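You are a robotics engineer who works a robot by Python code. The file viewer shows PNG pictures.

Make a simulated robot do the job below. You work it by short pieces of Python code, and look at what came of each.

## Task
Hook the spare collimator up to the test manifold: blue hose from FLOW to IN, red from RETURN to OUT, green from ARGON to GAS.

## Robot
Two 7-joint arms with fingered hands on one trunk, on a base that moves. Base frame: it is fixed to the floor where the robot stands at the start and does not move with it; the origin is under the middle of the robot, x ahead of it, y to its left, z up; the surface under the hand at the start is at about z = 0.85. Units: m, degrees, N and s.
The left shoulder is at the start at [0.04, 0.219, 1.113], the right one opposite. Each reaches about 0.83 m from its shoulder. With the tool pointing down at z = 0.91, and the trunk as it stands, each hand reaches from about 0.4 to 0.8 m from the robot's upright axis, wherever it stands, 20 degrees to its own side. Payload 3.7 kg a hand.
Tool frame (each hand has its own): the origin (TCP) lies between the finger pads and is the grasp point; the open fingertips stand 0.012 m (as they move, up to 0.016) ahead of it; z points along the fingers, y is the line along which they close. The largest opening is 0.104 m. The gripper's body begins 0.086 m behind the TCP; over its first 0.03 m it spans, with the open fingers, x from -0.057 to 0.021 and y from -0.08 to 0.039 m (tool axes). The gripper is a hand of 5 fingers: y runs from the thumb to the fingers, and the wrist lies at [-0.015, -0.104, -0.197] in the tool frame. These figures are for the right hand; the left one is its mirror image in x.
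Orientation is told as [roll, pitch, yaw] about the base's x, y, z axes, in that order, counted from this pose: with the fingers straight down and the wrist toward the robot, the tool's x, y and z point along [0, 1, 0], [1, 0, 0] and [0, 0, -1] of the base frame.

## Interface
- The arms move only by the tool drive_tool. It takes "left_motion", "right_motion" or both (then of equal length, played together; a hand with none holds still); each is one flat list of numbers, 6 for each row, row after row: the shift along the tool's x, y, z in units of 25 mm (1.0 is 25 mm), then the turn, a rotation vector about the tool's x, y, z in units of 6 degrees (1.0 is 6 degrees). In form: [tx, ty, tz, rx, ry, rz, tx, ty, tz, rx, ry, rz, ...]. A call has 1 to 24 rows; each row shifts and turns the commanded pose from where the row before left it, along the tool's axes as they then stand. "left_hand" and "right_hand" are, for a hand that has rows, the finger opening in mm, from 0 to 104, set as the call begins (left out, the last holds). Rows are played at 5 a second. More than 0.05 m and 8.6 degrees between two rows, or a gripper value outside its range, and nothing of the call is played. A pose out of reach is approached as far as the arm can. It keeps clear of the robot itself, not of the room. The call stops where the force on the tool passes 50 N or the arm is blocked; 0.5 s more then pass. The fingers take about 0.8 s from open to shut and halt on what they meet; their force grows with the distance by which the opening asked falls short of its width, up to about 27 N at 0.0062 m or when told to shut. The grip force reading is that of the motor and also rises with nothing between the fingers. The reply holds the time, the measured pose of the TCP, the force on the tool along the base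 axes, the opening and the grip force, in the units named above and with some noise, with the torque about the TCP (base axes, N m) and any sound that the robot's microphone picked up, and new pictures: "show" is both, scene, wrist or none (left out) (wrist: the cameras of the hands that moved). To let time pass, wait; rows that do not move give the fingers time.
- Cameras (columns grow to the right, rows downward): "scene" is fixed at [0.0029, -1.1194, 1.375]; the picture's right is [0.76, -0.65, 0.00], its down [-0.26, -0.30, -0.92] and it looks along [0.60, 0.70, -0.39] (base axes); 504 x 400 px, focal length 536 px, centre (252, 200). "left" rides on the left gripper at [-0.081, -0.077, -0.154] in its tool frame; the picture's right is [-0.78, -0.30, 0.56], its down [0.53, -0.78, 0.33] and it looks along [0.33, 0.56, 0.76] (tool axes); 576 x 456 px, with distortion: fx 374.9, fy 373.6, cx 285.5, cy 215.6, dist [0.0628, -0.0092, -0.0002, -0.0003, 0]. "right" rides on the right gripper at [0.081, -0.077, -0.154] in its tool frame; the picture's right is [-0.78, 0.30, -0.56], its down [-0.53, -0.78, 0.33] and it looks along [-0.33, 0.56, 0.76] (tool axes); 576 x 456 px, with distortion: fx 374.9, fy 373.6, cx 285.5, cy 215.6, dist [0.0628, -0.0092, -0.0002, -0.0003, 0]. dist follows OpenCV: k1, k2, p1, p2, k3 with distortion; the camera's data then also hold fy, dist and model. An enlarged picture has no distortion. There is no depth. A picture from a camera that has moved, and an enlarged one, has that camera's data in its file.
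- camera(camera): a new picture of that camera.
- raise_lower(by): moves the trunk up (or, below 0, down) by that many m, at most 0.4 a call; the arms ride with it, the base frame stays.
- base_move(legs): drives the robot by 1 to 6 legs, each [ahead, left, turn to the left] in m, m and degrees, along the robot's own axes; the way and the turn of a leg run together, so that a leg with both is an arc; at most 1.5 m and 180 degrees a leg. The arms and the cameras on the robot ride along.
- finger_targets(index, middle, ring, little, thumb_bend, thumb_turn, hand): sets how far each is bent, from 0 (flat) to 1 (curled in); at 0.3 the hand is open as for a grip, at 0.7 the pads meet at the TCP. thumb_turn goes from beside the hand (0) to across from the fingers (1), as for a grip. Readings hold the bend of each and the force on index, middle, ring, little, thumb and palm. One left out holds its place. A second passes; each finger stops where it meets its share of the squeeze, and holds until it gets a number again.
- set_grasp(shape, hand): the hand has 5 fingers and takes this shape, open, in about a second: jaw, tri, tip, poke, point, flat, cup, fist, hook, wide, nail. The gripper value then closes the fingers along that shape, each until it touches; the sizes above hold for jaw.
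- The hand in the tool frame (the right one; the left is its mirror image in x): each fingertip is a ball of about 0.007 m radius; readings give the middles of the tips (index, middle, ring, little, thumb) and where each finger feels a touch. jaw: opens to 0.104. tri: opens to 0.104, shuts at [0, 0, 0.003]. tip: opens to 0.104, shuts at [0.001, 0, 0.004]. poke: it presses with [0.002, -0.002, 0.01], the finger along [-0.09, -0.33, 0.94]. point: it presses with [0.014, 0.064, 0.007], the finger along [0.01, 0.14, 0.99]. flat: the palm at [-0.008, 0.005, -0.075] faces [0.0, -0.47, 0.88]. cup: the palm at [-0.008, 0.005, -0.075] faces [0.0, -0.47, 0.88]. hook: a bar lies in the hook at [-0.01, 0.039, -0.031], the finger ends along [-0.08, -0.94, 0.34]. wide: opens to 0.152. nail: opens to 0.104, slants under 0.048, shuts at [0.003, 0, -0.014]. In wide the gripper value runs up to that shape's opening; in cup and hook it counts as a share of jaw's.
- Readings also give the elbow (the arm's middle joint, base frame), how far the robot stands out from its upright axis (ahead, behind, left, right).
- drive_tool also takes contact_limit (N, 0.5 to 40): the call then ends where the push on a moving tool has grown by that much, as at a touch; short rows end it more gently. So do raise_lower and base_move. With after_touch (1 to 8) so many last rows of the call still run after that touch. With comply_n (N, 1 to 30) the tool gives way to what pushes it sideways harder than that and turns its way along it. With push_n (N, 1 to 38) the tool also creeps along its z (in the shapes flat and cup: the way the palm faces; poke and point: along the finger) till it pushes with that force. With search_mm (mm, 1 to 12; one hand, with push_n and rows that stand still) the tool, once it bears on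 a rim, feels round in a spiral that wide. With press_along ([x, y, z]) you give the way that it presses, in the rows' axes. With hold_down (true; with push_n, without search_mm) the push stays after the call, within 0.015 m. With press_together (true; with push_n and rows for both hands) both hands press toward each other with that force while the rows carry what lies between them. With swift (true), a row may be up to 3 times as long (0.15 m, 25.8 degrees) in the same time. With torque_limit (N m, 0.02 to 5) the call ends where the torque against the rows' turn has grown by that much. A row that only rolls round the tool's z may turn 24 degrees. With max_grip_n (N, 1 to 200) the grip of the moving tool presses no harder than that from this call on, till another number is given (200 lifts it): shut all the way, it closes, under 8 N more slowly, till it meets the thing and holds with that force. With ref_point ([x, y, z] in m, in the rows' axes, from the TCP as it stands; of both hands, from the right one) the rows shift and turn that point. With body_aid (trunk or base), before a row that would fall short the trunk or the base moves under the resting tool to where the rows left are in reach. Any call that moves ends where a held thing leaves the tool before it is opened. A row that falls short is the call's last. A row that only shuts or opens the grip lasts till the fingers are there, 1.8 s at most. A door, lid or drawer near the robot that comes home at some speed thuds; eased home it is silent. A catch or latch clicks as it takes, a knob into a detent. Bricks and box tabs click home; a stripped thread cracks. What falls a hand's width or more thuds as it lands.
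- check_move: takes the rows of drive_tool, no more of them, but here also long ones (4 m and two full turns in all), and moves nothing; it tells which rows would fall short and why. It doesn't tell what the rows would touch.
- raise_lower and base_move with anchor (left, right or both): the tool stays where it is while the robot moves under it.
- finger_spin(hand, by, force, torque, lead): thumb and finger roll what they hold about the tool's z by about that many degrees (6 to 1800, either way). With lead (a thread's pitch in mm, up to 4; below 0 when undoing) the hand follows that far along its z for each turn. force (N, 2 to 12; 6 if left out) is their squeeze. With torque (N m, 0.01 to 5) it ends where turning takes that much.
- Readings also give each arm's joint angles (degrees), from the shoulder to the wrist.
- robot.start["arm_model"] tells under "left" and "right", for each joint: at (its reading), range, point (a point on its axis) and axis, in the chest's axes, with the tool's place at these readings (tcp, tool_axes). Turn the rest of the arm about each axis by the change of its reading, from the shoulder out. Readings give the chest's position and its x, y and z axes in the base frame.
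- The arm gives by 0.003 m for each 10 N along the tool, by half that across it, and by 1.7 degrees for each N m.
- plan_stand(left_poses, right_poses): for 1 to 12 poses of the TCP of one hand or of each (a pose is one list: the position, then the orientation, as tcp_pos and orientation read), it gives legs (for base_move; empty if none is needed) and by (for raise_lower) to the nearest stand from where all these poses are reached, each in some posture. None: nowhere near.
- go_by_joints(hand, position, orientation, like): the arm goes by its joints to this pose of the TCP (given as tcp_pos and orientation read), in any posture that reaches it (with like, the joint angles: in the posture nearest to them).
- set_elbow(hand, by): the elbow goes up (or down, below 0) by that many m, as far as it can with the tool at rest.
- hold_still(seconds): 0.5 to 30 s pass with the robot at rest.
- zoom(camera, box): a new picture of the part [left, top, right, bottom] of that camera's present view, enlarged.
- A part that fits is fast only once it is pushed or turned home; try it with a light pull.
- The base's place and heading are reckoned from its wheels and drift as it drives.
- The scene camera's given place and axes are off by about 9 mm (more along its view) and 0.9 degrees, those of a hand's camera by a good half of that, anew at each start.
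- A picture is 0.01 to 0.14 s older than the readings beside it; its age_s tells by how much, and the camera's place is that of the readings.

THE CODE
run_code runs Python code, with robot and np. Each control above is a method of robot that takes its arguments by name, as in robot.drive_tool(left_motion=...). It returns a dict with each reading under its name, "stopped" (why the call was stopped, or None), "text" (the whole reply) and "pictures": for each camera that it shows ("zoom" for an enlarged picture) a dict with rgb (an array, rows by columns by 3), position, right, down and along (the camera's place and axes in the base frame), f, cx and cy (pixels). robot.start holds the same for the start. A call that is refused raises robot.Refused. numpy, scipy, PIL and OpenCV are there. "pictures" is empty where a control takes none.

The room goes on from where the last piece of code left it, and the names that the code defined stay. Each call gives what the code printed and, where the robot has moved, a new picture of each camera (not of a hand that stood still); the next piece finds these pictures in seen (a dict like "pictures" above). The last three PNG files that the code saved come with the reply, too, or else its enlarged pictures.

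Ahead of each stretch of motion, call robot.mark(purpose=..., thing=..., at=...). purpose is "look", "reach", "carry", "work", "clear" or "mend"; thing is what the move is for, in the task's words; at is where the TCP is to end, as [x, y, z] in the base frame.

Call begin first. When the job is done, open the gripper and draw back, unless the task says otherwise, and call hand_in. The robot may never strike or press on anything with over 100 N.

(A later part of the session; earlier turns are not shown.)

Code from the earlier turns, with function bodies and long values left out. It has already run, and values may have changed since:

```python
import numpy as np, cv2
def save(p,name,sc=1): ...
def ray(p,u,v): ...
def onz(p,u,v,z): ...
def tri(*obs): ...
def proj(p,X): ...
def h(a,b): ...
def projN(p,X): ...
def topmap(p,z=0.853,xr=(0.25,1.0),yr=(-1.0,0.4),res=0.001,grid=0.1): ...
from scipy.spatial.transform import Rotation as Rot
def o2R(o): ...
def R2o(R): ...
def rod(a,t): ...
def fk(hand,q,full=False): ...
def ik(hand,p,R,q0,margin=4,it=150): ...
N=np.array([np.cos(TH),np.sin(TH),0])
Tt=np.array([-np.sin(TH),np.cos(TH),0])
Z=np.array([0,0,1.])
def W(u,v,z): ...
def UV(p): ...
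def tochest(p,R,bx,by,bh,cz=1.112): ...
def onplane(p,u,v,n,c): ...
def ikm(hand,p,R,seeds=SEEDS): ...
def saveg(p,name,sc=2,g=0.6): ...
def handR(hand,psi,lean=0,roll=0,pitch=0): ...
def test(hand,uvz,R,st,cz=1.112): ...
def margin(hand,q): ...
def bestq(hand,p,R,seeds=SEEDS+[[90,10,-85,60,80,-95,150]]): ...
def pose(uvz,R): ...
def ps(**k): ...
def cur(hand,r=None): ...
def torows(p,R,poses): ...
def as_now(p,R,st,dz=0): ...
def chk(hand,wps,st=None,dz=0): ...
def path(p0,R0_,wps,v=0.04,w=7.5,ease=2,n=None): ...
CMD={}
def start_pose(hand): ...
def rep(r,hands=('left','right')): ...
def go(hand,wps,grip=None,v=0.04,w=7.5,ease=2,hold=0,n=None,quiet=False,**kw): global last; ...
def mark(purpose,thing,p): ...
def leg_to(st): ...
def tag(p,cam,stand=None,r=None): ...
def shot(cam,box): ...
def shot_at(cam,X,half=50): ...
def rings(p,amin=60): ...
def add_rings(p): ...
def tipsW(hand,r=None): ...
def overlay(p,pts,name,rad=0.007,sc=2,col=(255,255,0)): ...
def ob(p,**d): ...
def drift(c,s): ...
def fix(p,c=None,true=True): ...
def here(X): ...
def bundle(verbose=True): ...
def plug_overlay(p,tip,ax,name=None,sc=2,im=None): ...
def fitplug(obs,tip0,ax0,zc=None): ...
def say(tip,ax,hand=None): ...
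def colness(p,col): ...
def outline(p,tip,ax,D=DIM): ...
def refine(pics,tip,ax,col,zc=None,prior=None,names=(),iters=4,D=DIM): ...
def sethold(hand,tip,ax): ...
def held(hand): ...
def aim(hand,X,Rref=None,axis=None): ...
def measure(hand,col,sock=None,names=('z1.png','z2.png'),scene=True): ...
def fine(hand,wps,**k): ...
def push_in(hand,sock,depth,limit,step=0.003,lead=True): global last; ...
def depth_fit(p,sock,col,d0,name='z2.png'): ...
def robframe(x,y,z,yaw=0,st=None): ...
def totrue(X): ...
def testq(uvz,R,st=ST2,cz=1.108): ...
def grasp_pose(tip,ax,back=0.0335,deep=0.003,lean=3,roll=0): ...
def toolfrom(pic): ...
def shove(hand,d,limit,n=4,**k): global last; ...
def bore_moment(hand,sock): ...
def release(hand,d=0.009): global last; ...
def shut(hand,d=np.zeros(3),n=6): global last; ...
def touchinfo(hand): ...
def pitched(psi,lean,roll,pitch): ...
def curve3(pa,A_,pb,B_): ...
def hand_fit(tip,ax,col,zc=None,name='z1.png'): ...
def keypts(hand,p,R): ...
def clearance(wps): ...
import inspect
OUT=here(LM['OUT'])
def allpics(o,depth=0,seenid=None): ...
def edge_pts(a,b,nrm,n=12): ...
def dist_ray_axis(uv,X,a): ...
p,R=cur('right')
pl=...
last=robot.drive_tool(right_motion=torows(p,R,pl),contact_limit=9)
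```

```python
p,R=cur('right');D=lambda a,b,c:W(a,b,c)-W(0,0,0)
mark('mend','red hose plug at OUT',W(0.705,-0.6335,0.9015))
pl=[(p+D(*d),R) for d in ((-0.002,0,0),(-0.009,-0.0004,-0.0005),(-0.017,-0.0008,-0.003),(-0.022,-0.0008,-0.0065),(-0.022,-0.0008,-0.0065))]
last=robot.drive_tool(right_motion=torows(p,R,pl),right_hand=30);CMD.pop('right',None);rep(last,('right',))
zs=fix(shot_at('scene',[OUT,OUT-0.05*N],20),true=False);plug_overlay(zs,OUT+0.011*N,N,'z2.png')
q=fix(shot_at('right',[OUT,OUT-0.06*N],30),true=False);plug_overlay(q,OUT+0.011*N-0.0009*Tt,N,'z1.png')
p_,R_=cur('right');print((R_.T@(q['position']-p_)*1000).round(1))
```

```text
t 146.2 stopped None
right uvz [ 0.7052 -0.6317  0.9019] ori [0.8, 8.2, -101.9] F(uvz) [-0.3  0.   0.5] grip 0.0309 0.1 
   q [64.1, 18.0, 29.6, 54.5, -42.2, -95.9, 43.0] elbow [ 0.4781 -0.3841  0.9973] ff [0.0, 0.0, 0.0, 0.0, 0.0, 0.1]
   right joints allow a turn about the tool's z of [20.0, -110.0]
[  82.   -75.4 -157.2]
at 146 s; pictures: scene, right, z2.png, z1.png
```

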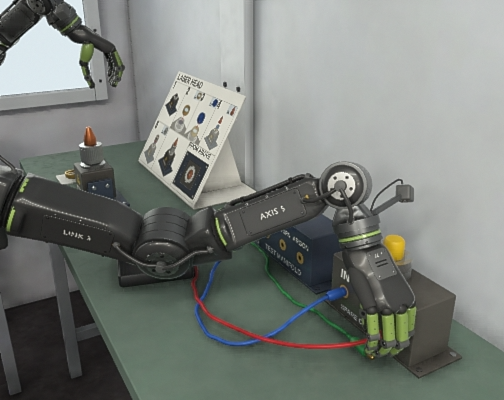

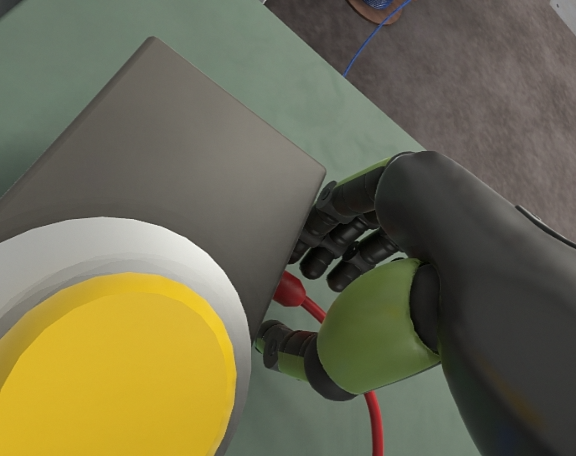

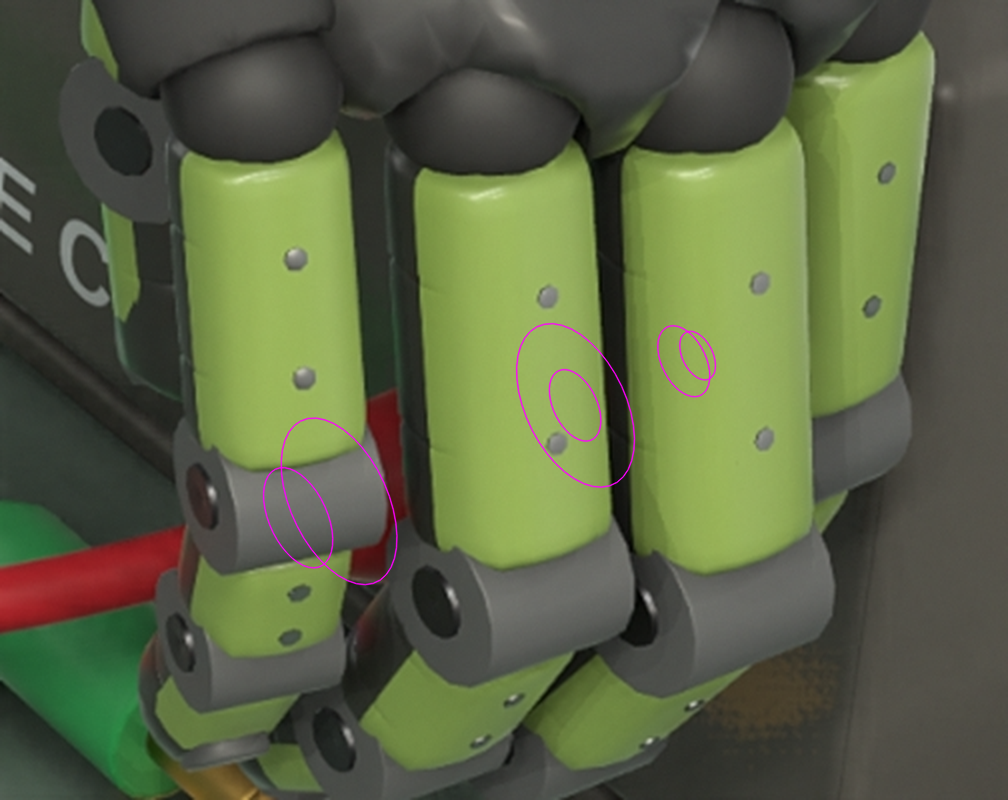

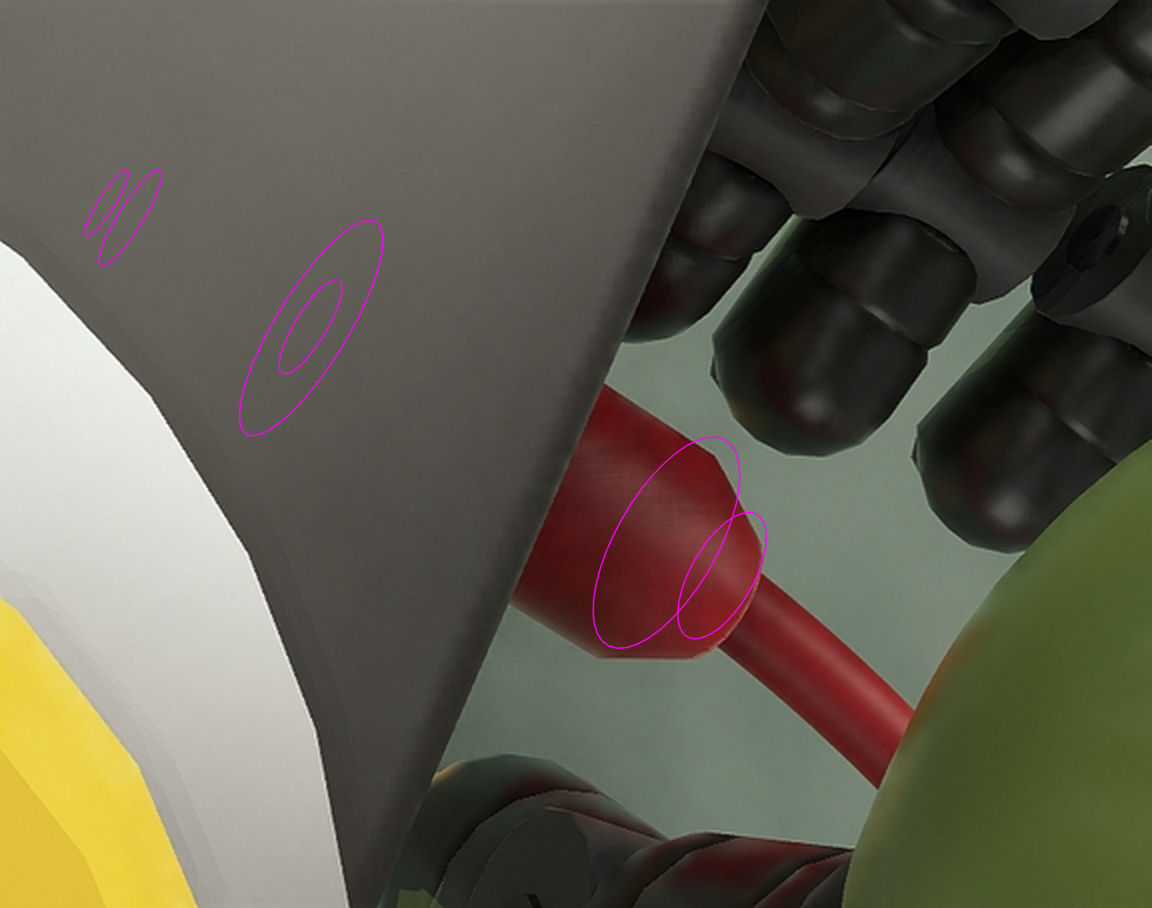

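```python
p,R=cur('right')
last=robot.drive_tool(right_motion=torows(p,R,[(p+D(0,-0.0012,0),R)]*4),right_hand=0,max_grip_n=24);CMD.pop('right',None);rep(last,('right',))
print(last['right_fingertips']);bore_moment('right','OUT')
```

```text
t 147.5 stopped None
right uvz [ 0.706  -0.6345  0.9033] ori [0.8, 8.2, -101.9] F(uvz) [-0.5 -0.9  0.1] grip 0.0094 16.8 
   q [64.6, 18.2, 29.5, 53.7, -42.3, -95.6, 43.1] elbow [ 0.4788 -0.3853  1.0034] ff [2.5, 1.4, 0.0, 0.1, 3.0, 0.0]
   left_mean force [0.18, -0.13, 0.1]
   right_mean force [-0.01, -0.6, 0.35]
   right_touch [[0.0066, 0.0076, 0.0038], [-0.0075, 0.0054, 0.0041], None, None, [0.0006, -0.0082, 0.0039]]
   right joints allow a turn about the tool's z of [20.0, -110.0]
[[0.0058, 0.0133, 0.0033], [-0.0105, 0.0102, 0.0042], [-0.0282, 0.0072, -0.0004], [-0.0425, 0.009, -0.0117], [-0.0004, -0.0146, 0.0031]]
F [ 0.1 -0.6  0.4] moment at bore [ 0.015 -0.005 -0.01 ]
at 147 s; pictures: scene, right
```

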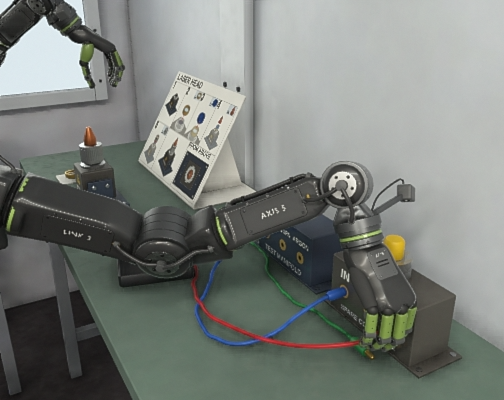

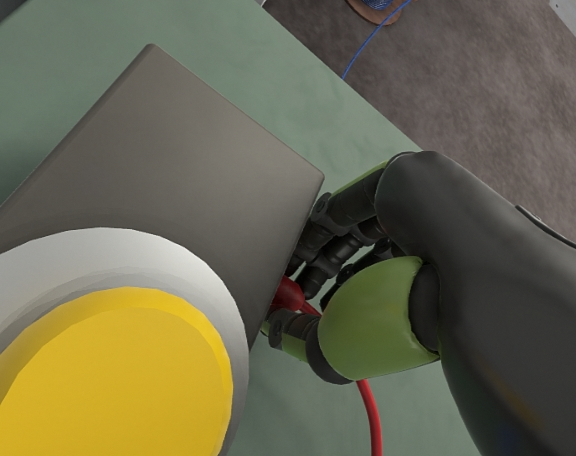

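```python
p,R=cur('right')
last=robot.drive_tool(right_motion=torows(p,R,[(p,R),(p+D(0,0.001,-0.0038),R)]),right_hand=22)
print(UV(cur('right')[0]),last['right_finger forces'])
last=robot.drive_tool(right_motion=[0]*6*7,right_hand=0,max_grip_n=24);CMD.pop('right',None);rep(last,('right',))
print(last['right_fingertips']);bore_moment('right','OUT')
```

```text
[ 0.7059 -0.6325  0.8977] [0.0, 0.0, 0.1, 0.0, 0.0, 0.0]
t 150.9 stopped None
right uvz [ 0.7058 -0.6322  0.8977] ori [0.8, 8.3, -102.0] F(uvz) [-0.8  1.  -0.4] grip 0.0062 17.6 
   q [64.0, 18.0, 29.7, 53.9, -42.2, -95.4, 43.4] elbow [ 0.4763 -0.3856  1.0004] ff [8.3, 3.8, 0.0, 0.0, 15.1, 0.0]
   left_mean force [0.01, 0.26, -0.12]
   right_mean force [-0.13, 0.28, 0.0]
   right_touch [[0.0073, 0.009, 0.0], [-0.0085, 0.0055, 0.0012], None, None, [-0.0004, -0.0057, 0.0007]]
   right joints allow a turn about the tool's z of [20.0, -110.0]
[[0.0076, 0.0119, 0.0042], [-0.0109, 0.0099, 0.0039], [-0.0282, 0.0062, 0.0009], [-0.0432, 0.0067, -0.0119], [0.0002, -0.0098, 0.0024]]
F [-0.2  0.2  0. ] moment at bore [0.018 0.014 0.032]
at 151 s; pictures: scene, right
```

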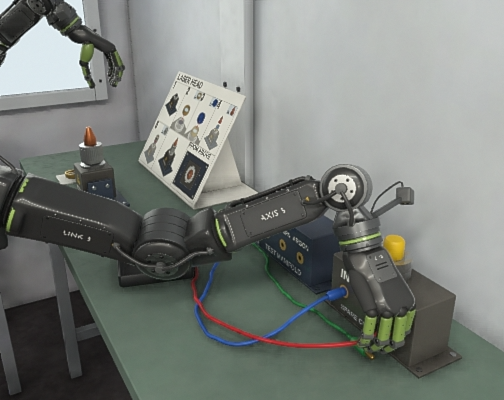

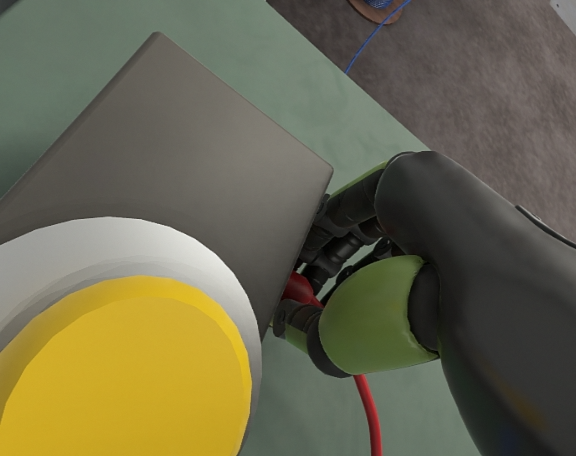

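```python
p,R=cur('right')
mark('work','red hose plug into OUT',p+0.010*N)
pl=[(p+D(d,0,0.02*d),R) for d in (0.003,0.006,0.009,0.012,0.015)]
last=robot.drive_tool(right_motion=torows(p,R,pl),contact_limit=20);CMD.pop('right',None);rep(last,('right',))
print(last['right_fingertips']);bore_moment('right','OUT')
```

```text
t 152.3 stopped None
right uvz [ 0.7125 -0.6324  0.897 ] ori [0.2, 8.5, -102.4] F(uvz) [-16.7   1.8  -0.5] grip 0.005 23.3 
   q [66.5, 18.6, 29.0, 48.2, -43.0, -93.8, 45.9] elbow [ 0.4814 -0.389   1.0114] ff [11.6, 8.2, 0.0, 0.0, 20.9, 0.1]
   right_touch [[0.0032, 0.0082, 0.002], [-0.0094, 0.0072, 0.001], None, None, [-0.0031, -0.0051, 0.0012]]
   right joints allow a turn about the tool's z of [20.0, -110.0]
   heard snap
[[0.0042, 0.012, 0.0046], [-0.0109, 0.0099, 0.0039], [-0.027, 0.0062, 0.001], [-0.0432, 0.0067, -0.0119], [-0.0027, -0.0092, 0.002]]
F [-16.7   1.8  -0.5] moment at bore [ 0.001  0.117 -0.089]
at 152 s; pictures: scene, right
```

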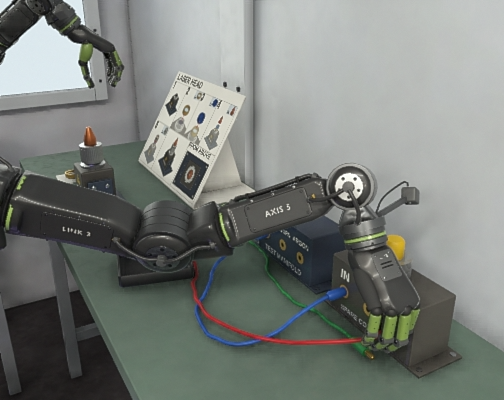

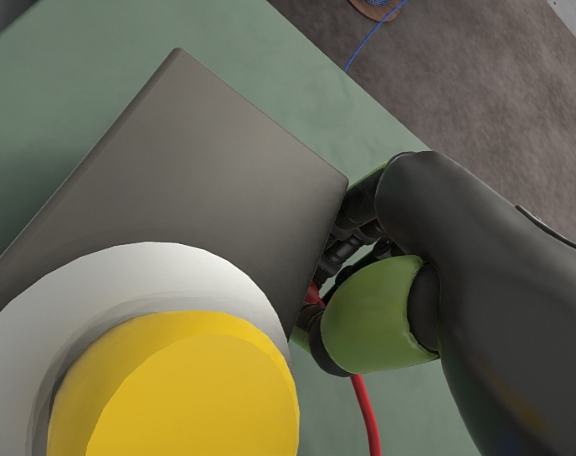

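```python
mark('work','red hose plug at OUT, light pull',cur('right')[0]-0.006*N)
release('right',0.0125)
pl_=fix(tag(robot.camera(camera='left')['pictures']['left'],'left'),true=False);save(pl_,'z1.png',2)
zs=fix(shot('scene',[150,170,300,290]),true=False);save(zs,'z2.png',2)
```

```text
pull: F [ 2.9 -0.1 -0.6] moved [-1.5  0.7  0.1] None
at 153 s; pictures: scene, z1.png, z2.png
```

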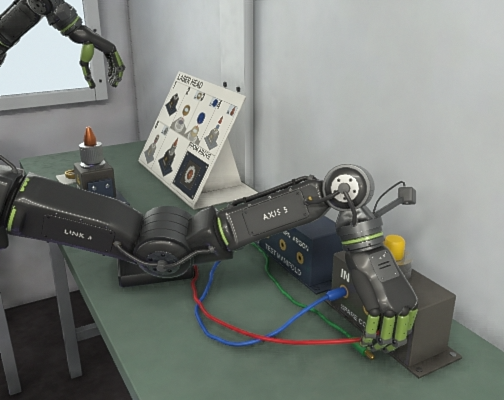

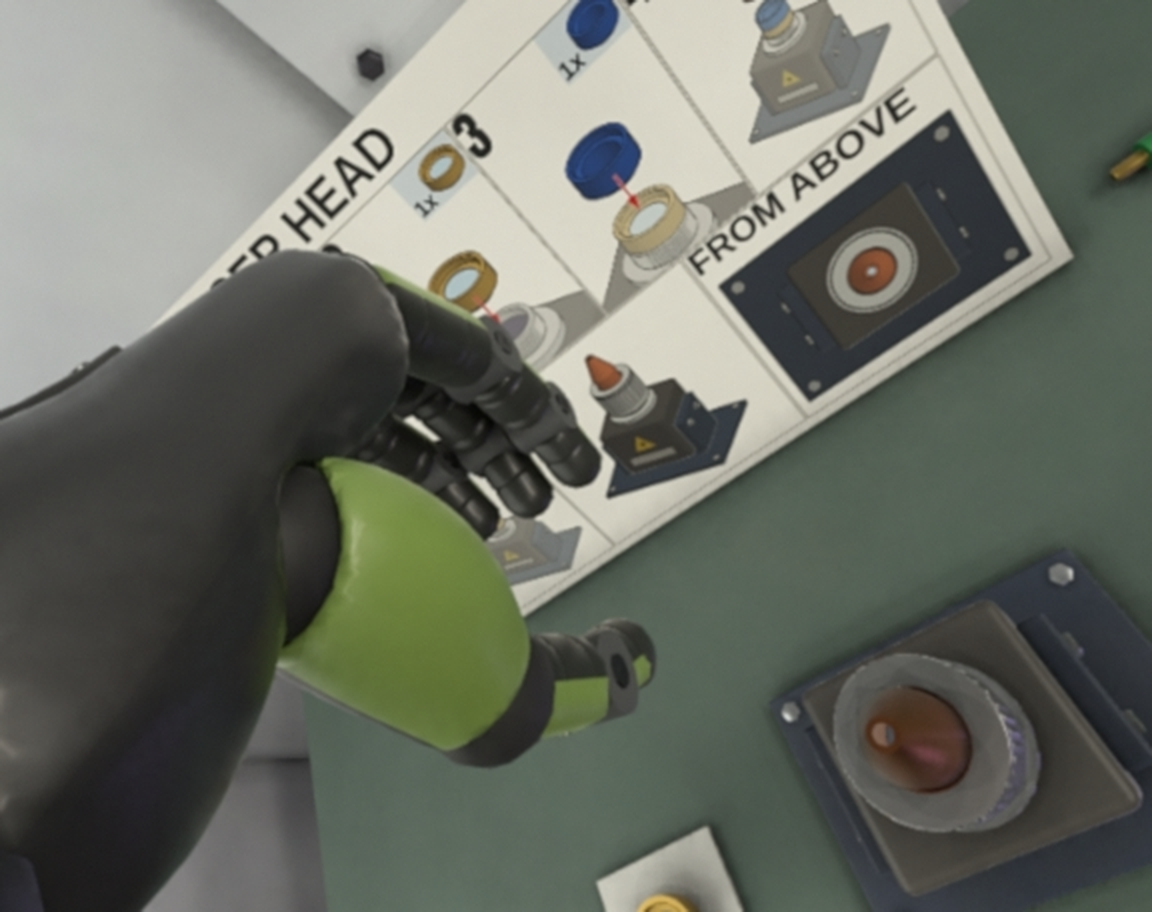

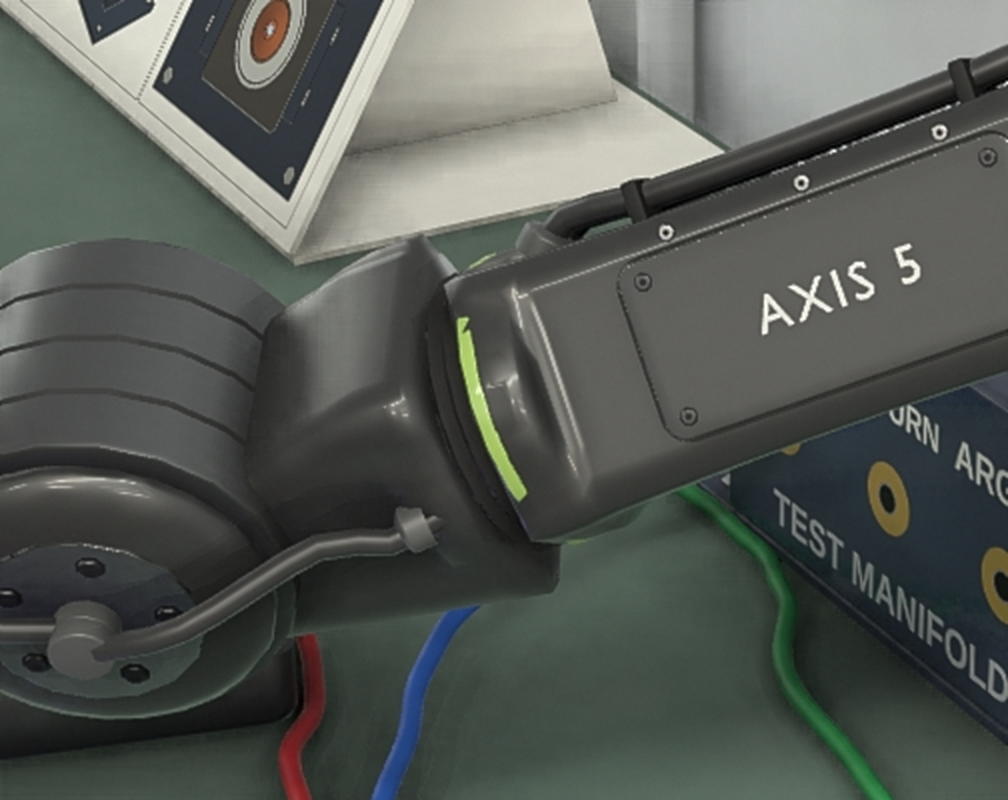

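```python
AM=robot.start['arm_model']['right'];qa=np.array(AM['at']);RG=np.array(AM['range'])
def FK(q,r=None):
    r=r or last;C=np.array(r['chest axes']).T;c0=np.array(r['chest position'])
    Rr=np.eye(3);t=np.zeros(3);pts=[];axs=[]
    for i in range(7):
        a=np.array(AM['axis'][i]);a=a/np.linalg.norm(a);P=np.array(AM['point'][i])
        pts.append(c0+C@(Rr@P+t));axs.append(C@Rr@a)
        Ri=rod(a,np.radians(q[i]-qa[i]));t=t+Rr@(P-Ri@P);Rr=Rr@Ri
    return c0+C@(Rr@np.array(AM['tcp'])+t),C@Rr@np.array(AM['tool_axes']).T,np.array(pts),np.array(axs)
def jac(q):
    p,R,P,A=FK(q);return np.r_[np.cross(A,p-P).T,A.T],p,R,P
def IK(q,p1,R1,it=30):
    q=np.array(q,float)
    for _ in range(it):
        J,p,R,P=jac(q);e=np.r_[p1-p,Rot.from_matrix(R1@R.T).as_rotvec()]
        if np.linalg.norm(e)<1e-5:break
        dq=np.degrees(J.T@np.linalg.solve(J@J.T+1e-5*np.eye(6),e));q+=dq*min(1,10/abs(dq).max())
    return q
def sweep(q,p1,R1):
    q0=IK(q,p1,R1);out=[]
    for sg in (-1,1):
        q=q0.copy();prev=None;seq=[]
        for k in range(150):
            n_=np.linalg.svd(jac(q)[0])[2][-1]
            if prev is None:n_=n_*sg*np.sign(n_[2] if abs(n_[2])>0.05 else 1)
            elif n_@prev<0:n_=-n_
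            prev=n_;q=IK(q+4*n_,p1,R1,4);seq.append(q.copy())
            if k>50:break
        out+=seq[::-1]+[q0] if sg<0 else seq
    for q in out[::6]:print('  ok ' if ((q>RG[:,0])&(q<RG[:,1])).all() else '  -- ',q.round(0),'elbow',UV(FK(q)[2][3]).round(3))
q0=np.array(last['right_joint angles']);f=FK(q0);print(UV(f[0]),UV(cur('right')[0]),UV(f[2][3]),UV(last['right_elbow']))
def trace(wps,q=None,every=3):
    q=np.array(last['right_joint angles']) if q is None else q
    for i,(p,R) in enumerate(path(*cur('right'),wps)):
        q=IK(q,p,R)
        if i%every==0:print(i,UV(p).round(3),q.round(0),'elbow',UV(FK(q)[2][3]).round(3))
    return q
wl=[(W(0.695,-0.63,0.95),handR('right',0,0,8)),(W(0.66,-0.52,1.02),handR('right',20,0,4)),(W(0.62,-0.28,1.0),handR('right',60,0,0)),(W(0.61,-0.22,0.865),handR('right',60,0,0))]
print('at lift');sweep(q0,*wl[0])
qB=trace(wl)
print('at B');sweep(qB,*wl[-1])
print('at RETURN');sweep(qB,W(0.71,-0.325,0.9),handR('right',0,0,0))
```

```text
[ 0.7107 -0.6292  0.8994] [ 0.7111 -0.6317  0.8971] [ 0.4803 -0.3827  1.0009] [ 0.4788 -0.3871  0.9986]
at lift
  ok  [ 107.   55. -113.   57.   74.  -87.   88.] elbow [ 0.388 -0.521  1.165]
  ok  [ 98.  56. -94.  57.  64. -93.  86.] elbow [ 0.389 -0.524  1.139]
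  ok  [ 88.  56. -76.  57.  53. -97.  83.] elbow [ 0.392 -0.523  1.113]
  ok  [  79.   54.  -58.   57.   42. -102.   79.] elbow [ 0.398 -0.517  1.087]
  ok  [  72.   50.  -41.   57.   29. -106.   74.] elbow [ 0.407 -0.506  1.062]
  ok  [  67.   44.  -24.   57.   15. -108.   67.] elbow [ 0.42  -0.489  1.04 ]
  ok  [  64.   38.   -9.   57.   -1. -109.   59.] elbow [ 0.436 -0.465  1.023]
  ok  [  64.   31.    5.   57.  -17. -108.   51.] elbow [ 0.454 -0.438  1.013]
  ok  [  66.   24.   19.   57.  -33. -105.   44.] elbow [ 0.473 -0.407  1.012]
  ok  [ 69.  17.  32.  57. -49. -99.  37.] elbow [ 0.491 -0.376  1.023]
  ok  [ 74.  11.  46.  57. -64. -92.  33.] elbow [ 0.506 -0.348  1.043]
  ok  [ 81.   6.  61.  57. -80. -84.  30.] elbow [ 0.517 -0.326  1.073]
  ok  [ 88.   3.  76.  57. -94. -76.  30.] elbow [ 0.522 -0.312  1.108]
  ok  [  96.    2.   90.   57. -110.  -67.   32.] elbow [ 0.521 -0.308  1.145]
  ok  [ 103.    3.  105.   57. -126.  -60.   36.] elbow [ 0.515 -0.312  1.18 ]
  ok  [ 110.    6.  118.   57. -142.  -55.   42.] elbow [ 0.505 -0.324  1.21 ]
  ok  [ 115.    9.  130.   57. -160.  -51.   50.] elbow [ 0.492 -0.341  1.234]
  --  [ 120.   14.  142.   57. -178.  -50.   59.] elbow [ 0.477 -0.363  1.251]
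0 [ 0.707 -0.632  0.909] [ 65.  19.  29.  53. -42. -96.  43.] elbow [ 0.481 -0.385  1.005]
3 [ 0.68  -0.596  0.992] [  66.   16.   25.   72.  -43. -108.   27.] elbow [ 0.488 -0.369  1.006]
6 [ 0.652 -0.479  1.019] [  59.    6.   18.   99.  -41. -122.   11.] elbow [ 0.485 -0.314  0.966]
9 [ 0.631 -0.349  1.011] [  51.   -5.    7.  117.  -40. -130.    3.] elbow [ 0.468 -0.249  0.932]
12 [ 0.617 -0.262  0.987] [  43.  -13.   -3.  124.  -38. -130.    2.] elbow [ 0.437 -0.2    0.903]
15 [ 0.61  -0.222  0.879] [  21.  -17.  -10.  125.  -38. -113.   14.] elbow [ 0.34  -0.176  0.838]
at B
  ok  [  96.   39. -107.  125.   52.  -92.  116.] elbow [ 0.457 -0.46   1.134]
  ok  [  82.   41.  -92.  125.   46. -101.  109.] elbow [ 0.45  -0.467  1.079]
  ok  [  69.   40.  -77.  125.   39. -108.  101.] elbow [ 0.44  -0.463  1.026]
  ok  [  56.   37.  -63.  125.   31. -114.   91.] elbow [ 0.427 -0.448  0.975]
  --  [  46.   31.  -50.  125.   21. -120.   80.] elbow [ 0.412 -0.421  0.927]
  --  [  37.   23.  -40.  125.    9. -122.   66.] elbow [ 0.395 -0.384  0.886]
  --  [  30.   14.  -31.  125.   -4. -123.   52.] elbow [ 0.377 -0.338  0.855]
  --  [  25.    4.  -23.  125.  -17. -121.   38.] elbow [ 0.358 -0.283  0.834]
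  --  [  21.   -8.  -15.  125.  -30. -115.   24.] elbow [ 0.34  -0.221  0.828]
  ok  [  18.  -21.   -8.  125.  -40. -107.   12.] elbow [ 0.323 -0.153  0.839]
  --  [ 17. -35.   0. 125. -49. -96.   1.] elbow [ 0.311 -0.087  0.871]
  --  [ 19. -49.  10. 125. -56. -84.  -8.] elbow [ 0.304 -0.031  0.92 ]
  --  [ 25. -61.  23. 125. -61. -73. -16.] elbow [0.303 0.006 0.976]
  --  [ 37. -69.  39. 125. -63. -64. -21.] elbow [0.306 0.024 1.022]
  --  [ 51. -73.  57. 125. -65. -58. -24.] elbow [0.309 0.031 1.054]
  --  [ 66. -75.  74. 125. -65. -53. -26.] elbow [0.313 0.034 1.078]
  --  [ 82. -76.  92. 125. -66. -50. -29.] elbow [0.316 0.035 1.099]
  --  [ 98. -75. 109. 125. -66. -46. -31.] elbow [0.32  0.033 1.12 ]
at RETURN
  ok  [  94.   31.  -99.   81.   69. -111.  134.] elbow [ 0.483 -0.422  1.129]
  --  [  84.   31.  -83.   81.   57. -119.  130.] elbow [ 0.482 -0.422  1.086]
  --  [  75.   29.  -68.   81.   43. -125.  123.] elbow [ 0.48  -0.413  1.045]
  --  [  67.   25.  -55.   81.   29. -130.  114.] elbow [ 0.477 -0.396  1.009]
  --  [  61.   20.  -43.   81.   13. -133.  104.] elbow [ 0.474 -0.373  0.978]
  --  [  56.   14.  -32.   81.   -4. -134.   93.] elbow [ 0.471 -0.343  0.953]
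  --  [  52.    8.  -22.   81.  -21. -132.   81.] elbow [ 0.467 -0.309  0.935]
  --  [  50.   -0.  -11.   81.  -37. -128.   71.] elbow [ 0.463 -0.268  0.924]
  --  [  49.   -9.    0.   81.  -53. -121.   63.] elbow [ 0.459 -0.222  0.923]
  ok  [  50.  -19.   13.   81.  -67. -112.   57.] elbow [ 0.455 -0.174  0.935]
  --  [  54.  -29.   27.   81.  -80. -101.   54.] elbow [ 0.452 -0.13   0.96 ]
  --  [ 60. -36.  42.  81. -91. -91.  53.] elbow [ 0.45  -0.096  0.995]
  --  [  69.  -42.   58.   81. -101.  -82.   54.] elbow [ 0.449 -0.073  1.034]
  --  [  79.  -45.   75.   81. -111.  -74.   56.] elbow [ 0.45  -0.062  1.073]
  --  [  90.  -46.   92.   81. -121.  -66.   60.] elbow [ 0.451 -0.059  1.111]
  --  [ 100.  -45.  109.   81. -133.  -60.   65.] elbow [ 0.452 -0.064  1.148]
  --  [ 109.  -41.  124.   81. -145.  -55.   73.] elbow [ 0.455 -0.076  1.184]
  --  [ 116.  -36.  138.   81. -160.  -51.   82.] elbow [ 0.457 -0.096  1.216]
at 153 s; pictures: none, as the robot has not moved
```

```python
Lp=(W(0.675,-0.625,1.0),handR('right',0,0,8))
Hp=(W(0.615,-0.23,1.03),handR('right',45,0,0))
qL=trace([(W(0.703,-0.631,0.935),cur('right')[1]),Lp],every=2)
sweep([96,39,-107,125,52,-92,116],*Hp)
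qH=IK([110,39,-115,120,55,-100,110],*Hp);print(qH.round(0))
for t in np.linspace(0,1,11):
    p_,R_,P_,_=FK(qL+(qH-qL)*t);print(round(t,1),'tcp',UV(p_).round(3),'cam',UV(p_+R_@np.array([.081,-.077,-.154])).round(3),'elbow',UV(P_[3]).round(3),'z axis',UV(R_[:,2]).round(2))
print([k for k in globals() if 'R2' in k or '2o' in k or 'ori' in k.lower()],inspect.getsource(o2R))
```

```text
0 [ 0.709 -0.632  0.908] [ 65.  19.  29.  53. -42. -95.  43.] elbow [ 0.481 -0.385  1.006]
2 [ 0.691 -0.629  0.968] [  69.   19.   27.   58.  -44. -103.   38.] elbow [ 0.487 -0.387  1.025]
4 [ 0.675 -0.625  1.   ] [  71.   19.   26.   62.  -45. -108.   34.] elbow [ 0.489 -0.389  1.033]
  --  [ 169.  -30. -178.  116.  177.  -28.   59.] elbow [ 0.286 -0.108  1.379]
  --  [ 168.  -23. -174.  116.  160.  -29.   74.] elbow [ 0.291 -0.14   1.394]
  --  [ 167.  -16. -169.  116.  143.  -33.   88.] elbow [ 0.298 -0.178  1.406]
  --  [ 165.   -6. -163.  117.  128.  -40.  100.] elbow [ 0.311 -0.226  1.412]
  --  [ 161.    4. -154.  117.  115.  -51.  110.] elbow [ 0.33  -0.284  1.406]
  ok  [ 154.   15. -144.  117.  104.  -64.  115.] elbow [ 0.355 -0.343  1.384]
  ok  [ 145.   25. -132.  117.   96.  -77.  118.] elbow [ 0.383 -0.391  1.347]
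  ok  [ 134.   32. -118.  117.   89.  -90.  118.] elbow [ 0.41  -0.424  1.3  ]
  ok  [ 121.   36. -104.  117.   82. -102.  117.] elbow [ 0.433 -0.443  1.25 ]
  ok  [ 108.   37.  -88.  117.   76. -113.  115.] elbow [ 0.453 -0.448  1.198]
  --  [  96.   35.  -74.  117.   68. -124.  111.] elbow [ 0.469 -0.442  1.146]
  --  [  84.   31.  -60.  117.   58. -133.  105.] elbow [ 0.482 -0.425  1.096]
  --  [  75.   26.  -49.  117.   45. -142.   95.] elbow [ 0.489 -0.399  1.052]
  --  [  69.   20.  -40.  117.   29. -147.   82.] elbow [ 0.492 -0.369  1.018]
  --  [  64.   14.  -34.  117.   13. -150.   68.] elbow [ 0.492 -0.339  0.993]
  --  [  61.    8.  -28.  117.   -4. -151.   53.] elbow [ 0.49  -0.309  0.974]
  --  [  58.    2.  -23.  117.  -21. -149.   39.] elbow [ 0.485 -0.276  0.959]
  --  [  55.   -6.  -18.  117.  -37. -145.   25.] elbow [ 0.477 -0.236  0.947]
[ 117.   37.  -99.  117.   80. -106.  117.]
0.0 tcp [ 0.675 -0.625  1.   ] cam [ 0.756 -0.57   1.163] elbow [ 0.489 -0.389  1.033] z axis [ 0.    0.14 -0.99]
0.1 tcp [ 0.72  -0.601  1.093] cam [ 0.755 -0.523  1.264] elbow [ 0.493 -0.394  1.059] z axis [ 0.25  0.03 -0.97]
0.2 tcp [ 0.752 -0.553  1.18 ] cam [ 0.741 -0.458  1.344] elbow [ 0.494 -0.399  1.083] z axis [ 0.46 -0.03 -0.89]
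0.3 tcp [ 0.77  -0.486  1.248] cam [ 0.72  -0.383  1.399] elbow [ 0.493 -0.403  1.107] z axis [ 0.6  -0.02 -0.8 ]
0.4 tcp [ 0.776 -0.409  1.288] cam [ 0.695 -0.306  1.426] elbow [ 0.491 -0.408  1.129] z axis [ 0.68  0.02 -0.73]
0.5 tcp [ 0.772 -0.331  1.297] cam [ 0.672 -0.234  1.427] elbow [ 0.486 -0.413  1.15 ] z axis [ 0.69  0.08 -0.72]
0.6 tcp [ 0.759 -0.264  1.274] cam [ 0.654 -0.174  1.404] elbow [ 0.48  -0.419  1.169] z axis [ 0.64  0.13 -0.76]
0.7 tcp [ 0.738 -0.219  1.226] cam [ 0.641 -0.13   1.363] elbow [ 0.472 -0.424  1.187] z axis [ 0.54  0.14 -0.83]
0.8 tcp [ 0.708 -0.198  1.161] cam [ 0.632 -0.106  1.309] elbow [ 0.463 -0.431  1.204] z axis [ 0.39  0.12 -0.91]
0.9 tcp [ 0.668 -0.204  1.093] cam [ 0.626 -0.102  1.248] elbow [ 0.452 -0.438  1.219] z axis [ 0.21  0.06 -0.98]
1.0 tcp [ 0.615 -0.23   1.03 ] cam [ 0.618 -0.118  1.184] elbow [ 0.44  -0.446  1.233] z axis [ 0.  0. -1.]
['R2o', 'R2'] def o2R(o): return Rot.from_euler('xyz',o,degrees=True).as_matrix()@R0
at 153 s; pictures: none, as the robot has not moved
```

```python
def post(q,p1,R1,q3):
    q=IK(q,p1,R1)
    for k in range(200):
        if abs(q[2]-q3)<0.5:break
        n_=np.linalg.svd(jac(q)[0])[2][-1];st=np.clip((q3-q[2])/n_[2],-4,4);q=IK(q+st*n_,p1,R1,4)
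    return q
def bulge(qa_,qb_,show=False):
    T=[FK(qa_+(qb_-qa_)*t) for t in np.linspace(0,1,11)];a,b=T[0][0],T[-1][0];d=(b-a)/np.linalg.norm(b-a)
    if show:
        for p_,R_,P_,_ in T:print('tcp',UV(p_).round(3),'cam',UV(p_+R_@np.array([.081,-.077,-.154])).round(3),'elbow',UV(P_[3]).round(3),'z axis',UV(R_[:,2]).round(2))
    return max(np.linalg.norm((x[0]-a)-((x[0]-a)@d)*d) for x in T)
Lp=(W(0.675,-0.63,0.965),handR('right',0,0,8));qL=IK(q0,*Lp)
for psi in (30,60):
  for tilt in (0,15):
    for q3 in (-60,-75):
        Hp=(W(0.62,-0.24,0.99),rod(Tt,-np.radians(tilt))@handR('right',psi,0,0));qh=post([100,39,-90,120,65,-110,110],*Hp,q3)
        print(psi,tilt,qh.round(0),'elbow',UV(FK(qh)[2][3]).round(3),'bulge %.3f'%bulge(qL,qh))
```

```text
30 0 [  77.   29.  -60.  113.   51. -139.  115.] elbow [ 0.484 -0.412  1.06 ] bulge 0.175
30 0 [  90.   33.  -75.  113.   65. -129.  124.] elbow [ 0.478 -0.432  1.117] bulge 0.226
30 15 [  73.   31.  -60.  124.   37. -138.  119.] elbow [ 0.474 -0.421  1.039] bulge 0.177
30 15 [  86.   35.  -75.  124.   52. -129.  132.] elbow [ 0.471 -0.442  1.101] bulge 0.233
60 0 [  78.   39.  -60.  123.   53. -120.   90.] elbow [ 0.454 -0.461  1.069] bulge 0.210
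60 0 [  90.   43.  -75.  123.   61. -111.   97.] elbow [ 0.445 -0.476  1.121] bulge 0.261
60 15 [  72.   42.  -60.  134.   36. -119.   94.] elbow [ 0.439 -0.471  1.045] bulge 0.212
60 15 [  85.   46.  -75.  134.   44. -111.  104.] elbow [ 0.435 -0.486  1.1  ] bulge 0.265
at 153 s; pictures: none, as the robot has not moved
```

```python
Mp=(W(0.665,-0.55,1.02),handR('right',35,0,0))
for q3 in (-35,-45,-55):
    qM=post([80,45,-50,80,40,-110,80],*Mp,q3);print(qM.round(0),'bulge %.3f'%bulge(qL,qM))
qM=post([80,45,-50,80,40,-110,80],*Mp,-45);bulge(qL,qM,True)
Hp=(W(0.625,-0.22,1.0),handR('right',50,0,0));qH=post([110,39,-100,120,70,-105,110],*Hp,-100);print(qH.round(0),bulge(qM,qH,True))
```

```text
[  66.   61.  -35.   93.   40. -108.   59.] bulge 0.106
[  72.   64.  -45.   93.   45. -105.   62.] bulge 0.127
[  78.   67.  -55.   93.   50. -102.   65.] bulge 0.146
tcp [ 0.675 -0.63   0.965] cam [ 0.756 -0.575  1.128] elbow [ 0.482 -0.387  1.011] z axis [ 0.    0.14 -0.99]
tcp [ 0.685 -0.643  1.007] cam [ 0.747 -0.574  1.173] elbow [ 0.475 -0.408  1.018] z axis [ 0.1   0.06 -0.99]
tcp [ 0.694 -0.648  1.045] cam [ 0.739 -0.565  1.21 ] elbow [ 0.466 -0.428  1.025] z axis [ 0.19  0.   -0.98]
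tcp [ 0.702 -0.646  1.077] cam [ 0.731 -0.55   1.239] elbow [ 0.455 -0.446  1.033] z axis [ 0.25 -0.05 -0.97]
tcp [ 0.708 -0.637  1.1  ] cam [ 0.725 -0.531  1.257] elbow [ 0.443 -0.464  1.04 ] z axis [ 0.29 -0.08 -0.95]
tcp [ 0.713 -0.624  1.112] cam [ 0.72  -0.51   1.265] elbow [ 0.43  -0.481  1.047] z axis [ 0.3  -0.1  -0.95]
tcp [ 0.714 -0.608  1.114] cam [ 0.715 -0.49   1.263] elbow [ 0.415 -0.497  1.054] z axis [ 0.29 -0.1  -0.95]
tcp [ 0.712 -0.591  1.104] cam [ 0.711 -0.472  1.252] elbow [ 0.4   -0.512  1.061] z axis [ 0.26 -0.1  -0.96]
tcp [ 0.704 -0.576  1.083] cam [ 0.705 -0.457  1.232] elbow [ 0.382 -0.526  1.068] z axis [ 0.2  -0.07 -0.98]
tcp [ 0.689 -0.562  1.055] cam [ 0.698 -0.447  1.206] elbow [ 0.364 -0.538  1.074] z axis [ 0.11 -0.04 -0.99]
tcp [ 0.665 -0.55   1.02 ] cam [ 0.687 -0.44   1.174] elbow [ 0.345 -0.549  1.08 ] z axis [ 0.  0. -1.]
tcp [ 0.665 -0.55   1.02 ] cam [ 0.687 -0.44   1.174] elbow [ 0.345 -0.549  1.08 ] z axis [ 0.  0. -1.]
tcp [ 0.682 -0.503  1.021] cam [ 0.694 -0.397  1.179] elbow [ 0.361 -0.541  1.086] z axis [ 0.03  0.03 -1.  ]
tcp [ 0.693 -0.455  1.023] cam [ 0.697 -0.354  1.184] elbow [ 0.376 -0.533  1.094] z axis [ 0.04  0.06 -1.  ]
tcp [ 0.698 -0.41   1.025] cam [ 0.696 -0.312  1.188] elbow [ 0.391 -0.524  1.104] z axis [ 0.05  0.08 -1.  ]
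tcp [ 0.698 -0.367  1.025] cam [ 0.691 -0.272  1.19 ] elbow [ 0.404 -0.514  1.116] z axis [ 0.05  0.1  -0.99]
tcp [ 0.693 -0.329  1.025] cam [ 0.682 -0.234  1.19 ] elbow [ 0.416 -0.503  1.129] z axis [ 0.05  0.11 -0.99]
tcp [ 0.684 -0.295  1.023] cam [ 0.672 -0.2    1.187] elbow [ 0.427 -0.493  1.145] z axis [ 0.04  0.11 -0.99]
tcp [ 0.672 -0.266  1.019] cam [ 0.659 -0.17   1.183] elbow [ 0.435 -0.481  1.161] z axis [ 0.03  0.09 -1.  ]
tcp [ 0.657 -0.244  1.014] cam [ 0.646 -0.144  1.175] elbow [ 0.442 -0.469  1.179] z axis [ 0.02  0.07 -1.  ]
tcp [ 0.641 -0.229  1.007] cam [ 0.632 -0.123  1.165] elbow [ 0.446 -0.457  1.197] z axis [ 0.01  0.04 -1.  ]
tcp [ 0.625 -0.22   1.   ] cam [ 0.618 -0.108  1.154] elbow [ 0.449 -0.444  1.216] z axis [ 0.  0. -1.]
[ 113.   36. -100.  117.   75. -101.  115.] 0.05713127380657611
at 153 s; pictures: none, as the robot has not moved
```

```python
p,R=cur('right')
mark('clear','red hose plug at OUT',Lp[0])
pl=[(p,R)]+path(p,R,[(p+D(-0.006,0,0.028),R),Lp],v=0.03,ease=1)
last=robot.drive_tool(right_motion=torows(p,R,pl),right_hand=32);CMD.pop('right',None);rep(last,('right',))
mark('reach','red hose, other plug',Hp[0])
last=robot.go_by_joints(hand='right',position=[float(a) for a in Mp[0]],orientation=[float(a) for a in R2o(Mp[1])],like=[float(a) for a in qM]);rep(last,('right',))
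if last['right_joint angles'][2]<-25:
    last=robot.go_by_joints(hand='right',position=[float(a) for a in Hp[0]],orientation=[float(a) for a in R2o(Hp[1])],like=[float(a) for a in qH]);rep(last,('right',))
save(robot.camera(camera='scene')['pictures']['scene'],'s.png',2)
```

```text
t 155.3 stopped None
right uvz [ 0.6707 -0.6314  0.9664] ori [0.2, 7.9, -102.1] F(uvz) [-0.2  0.1  0.4] grip 0.0334 0.1 
   q [66.2, 19.0, 27.7, 64.5, -43.8, -105.8, 34.9] elbow [ 0.4786 -0.3904  1.0101] ff [0.0, 0.0, 0.0, 0.0, 0.1, 0.1]
   right joints allow a turn about the tool's z of [40.0, -120.0]
t 158.0 stopped None
right uvz [ 0.6658 -0.5494  1.0193] ori [0.2, 0.1, -67.2] F(uvz) [-0.1 -0.1 -0.3] grip 0.0332 0.0 
   q [71.5, 62.9, -43.4, 92.6, 44.3, -106.3, 61.7] elbow [ 0.3476 -0.5477  1.074 ] ff [0.0, 0.0, 0.1, 0.0, 0.0, 0.0]
t 160.9 stopped None
right uvz [ 0.6249 -0.2209  1.0006] ori [0.0, 0.1, -52.0] F(uvz) [-0.3  0.3 -0.1] grip 0.0332 0.1 
   q [113.3, 35.6, -100.0, 116.8, 75.3, -101.5, 114.6] elbow [ 0.449  -0.448   1.2204] ff [0.0, 0.1, 0.0, 0.0, 0.0, 0.0]
at 161 s; pictures: scene, right, s.png
```

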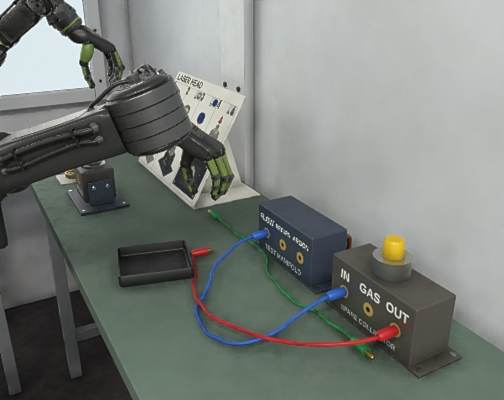

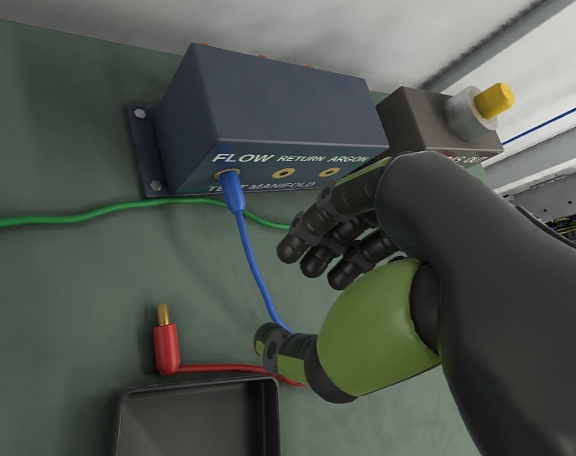

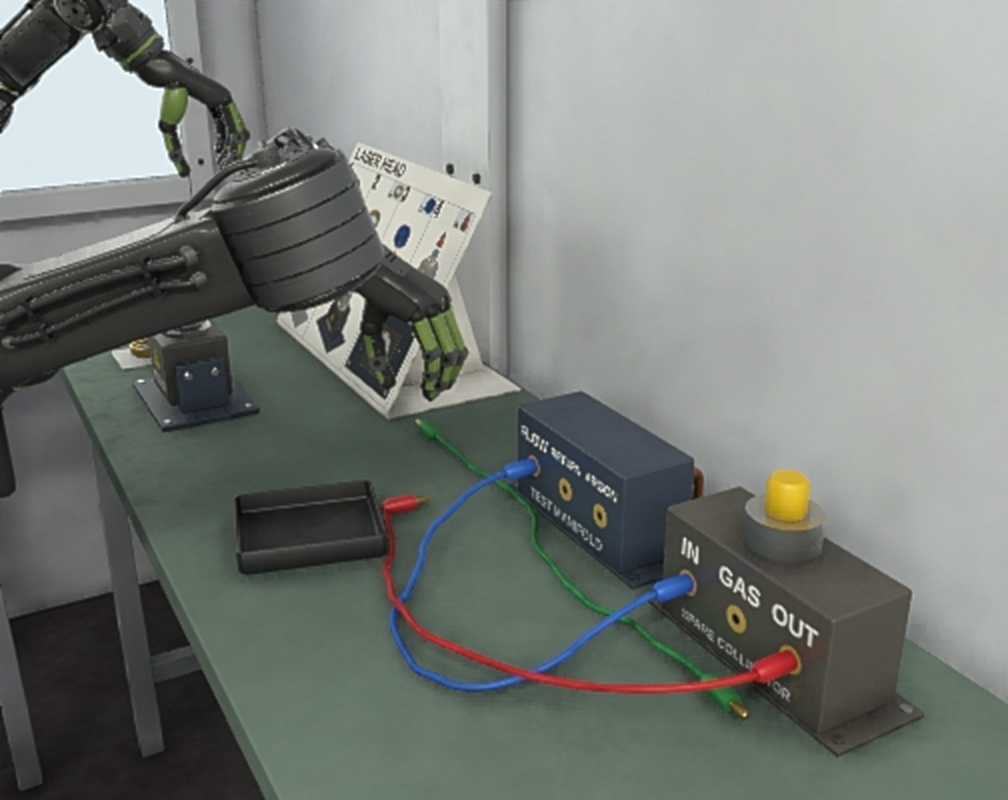

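```python
depth_fit(shot_at('scene',[OUT,OUT-0.05*N],12),'OUT','red',0.01,'z3.png')
hr=fix(tag(robot.camera(camera='right')['pictures']['right'],'right'),true=False)
t0=onz(hr,162,304,0.858);r0=onz(hr,168,372,0.858);a0=(t0-r0)/np.linalg.norm(t0-r0);print(UV(t0),UV(r0))
ps_=[fix(shot_at('right',[t0+0.012*a0,t0-0.07*a0],45),true=False),fix(shot_at('scene',[t0+0.012*a0,t0-0.06*a0],14),true=False)]
tB,aB=refine(ps_,t0,a0,'red',names=('z1.png','z2.png'));say(tB,aB)
tB1,aB1=refine(ps_[:1],tB,aB,'red',zc=0.858);say(tB1,aB1)
for px in ((130,384),(200,379),(270,375),(114,420),(280,420)):print(px,UV(onz(hr,*px,0.875)))
for px in ((185,369),(230,367),(265,372),(300,383)):print('hose',px,UV(onz(hr,*px,0.854)))
```

```text
depth mm 15.6 score 0.80
[ 0.6444 -0.2043  0.858 ] [ 0.595  -0.1994  0.858 ]
edges [66, 53] median res mm 0.08
tip [ 0.6443 -0.204   0.8586] heading -5.0 pitch -0.4
edges [66] median res mm 0.05
tip [ 0.6443 -0.2042  0.858 ] heading -4.9 pitch -0.0
(130, 384) [ 0.5975 -0.1693  0.875 ]
(200, 379) [ 0.5844 -0.2152  0.875 ]
(270, 375) [ 0.5677 -0.2723  0.875 ]
(114, 420) [ 0.5805 -0.1573  0.875 ]
(280, 420) [ 0.5344 -0.2713  0.875 ]
hose (185, 369) [ 0.5925 -0.2134  0.854 ]
hose (230, 367) [ 0.5819 -0.2498  0.854 ]
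hose (265, 372) [ 0.5677 -0.2804  0.854 ]
hose (300, 383) [ 0.5475 -0.3127  0.854 ]
at 161 s; pictures: z3.png, z1.png, z2.png
```

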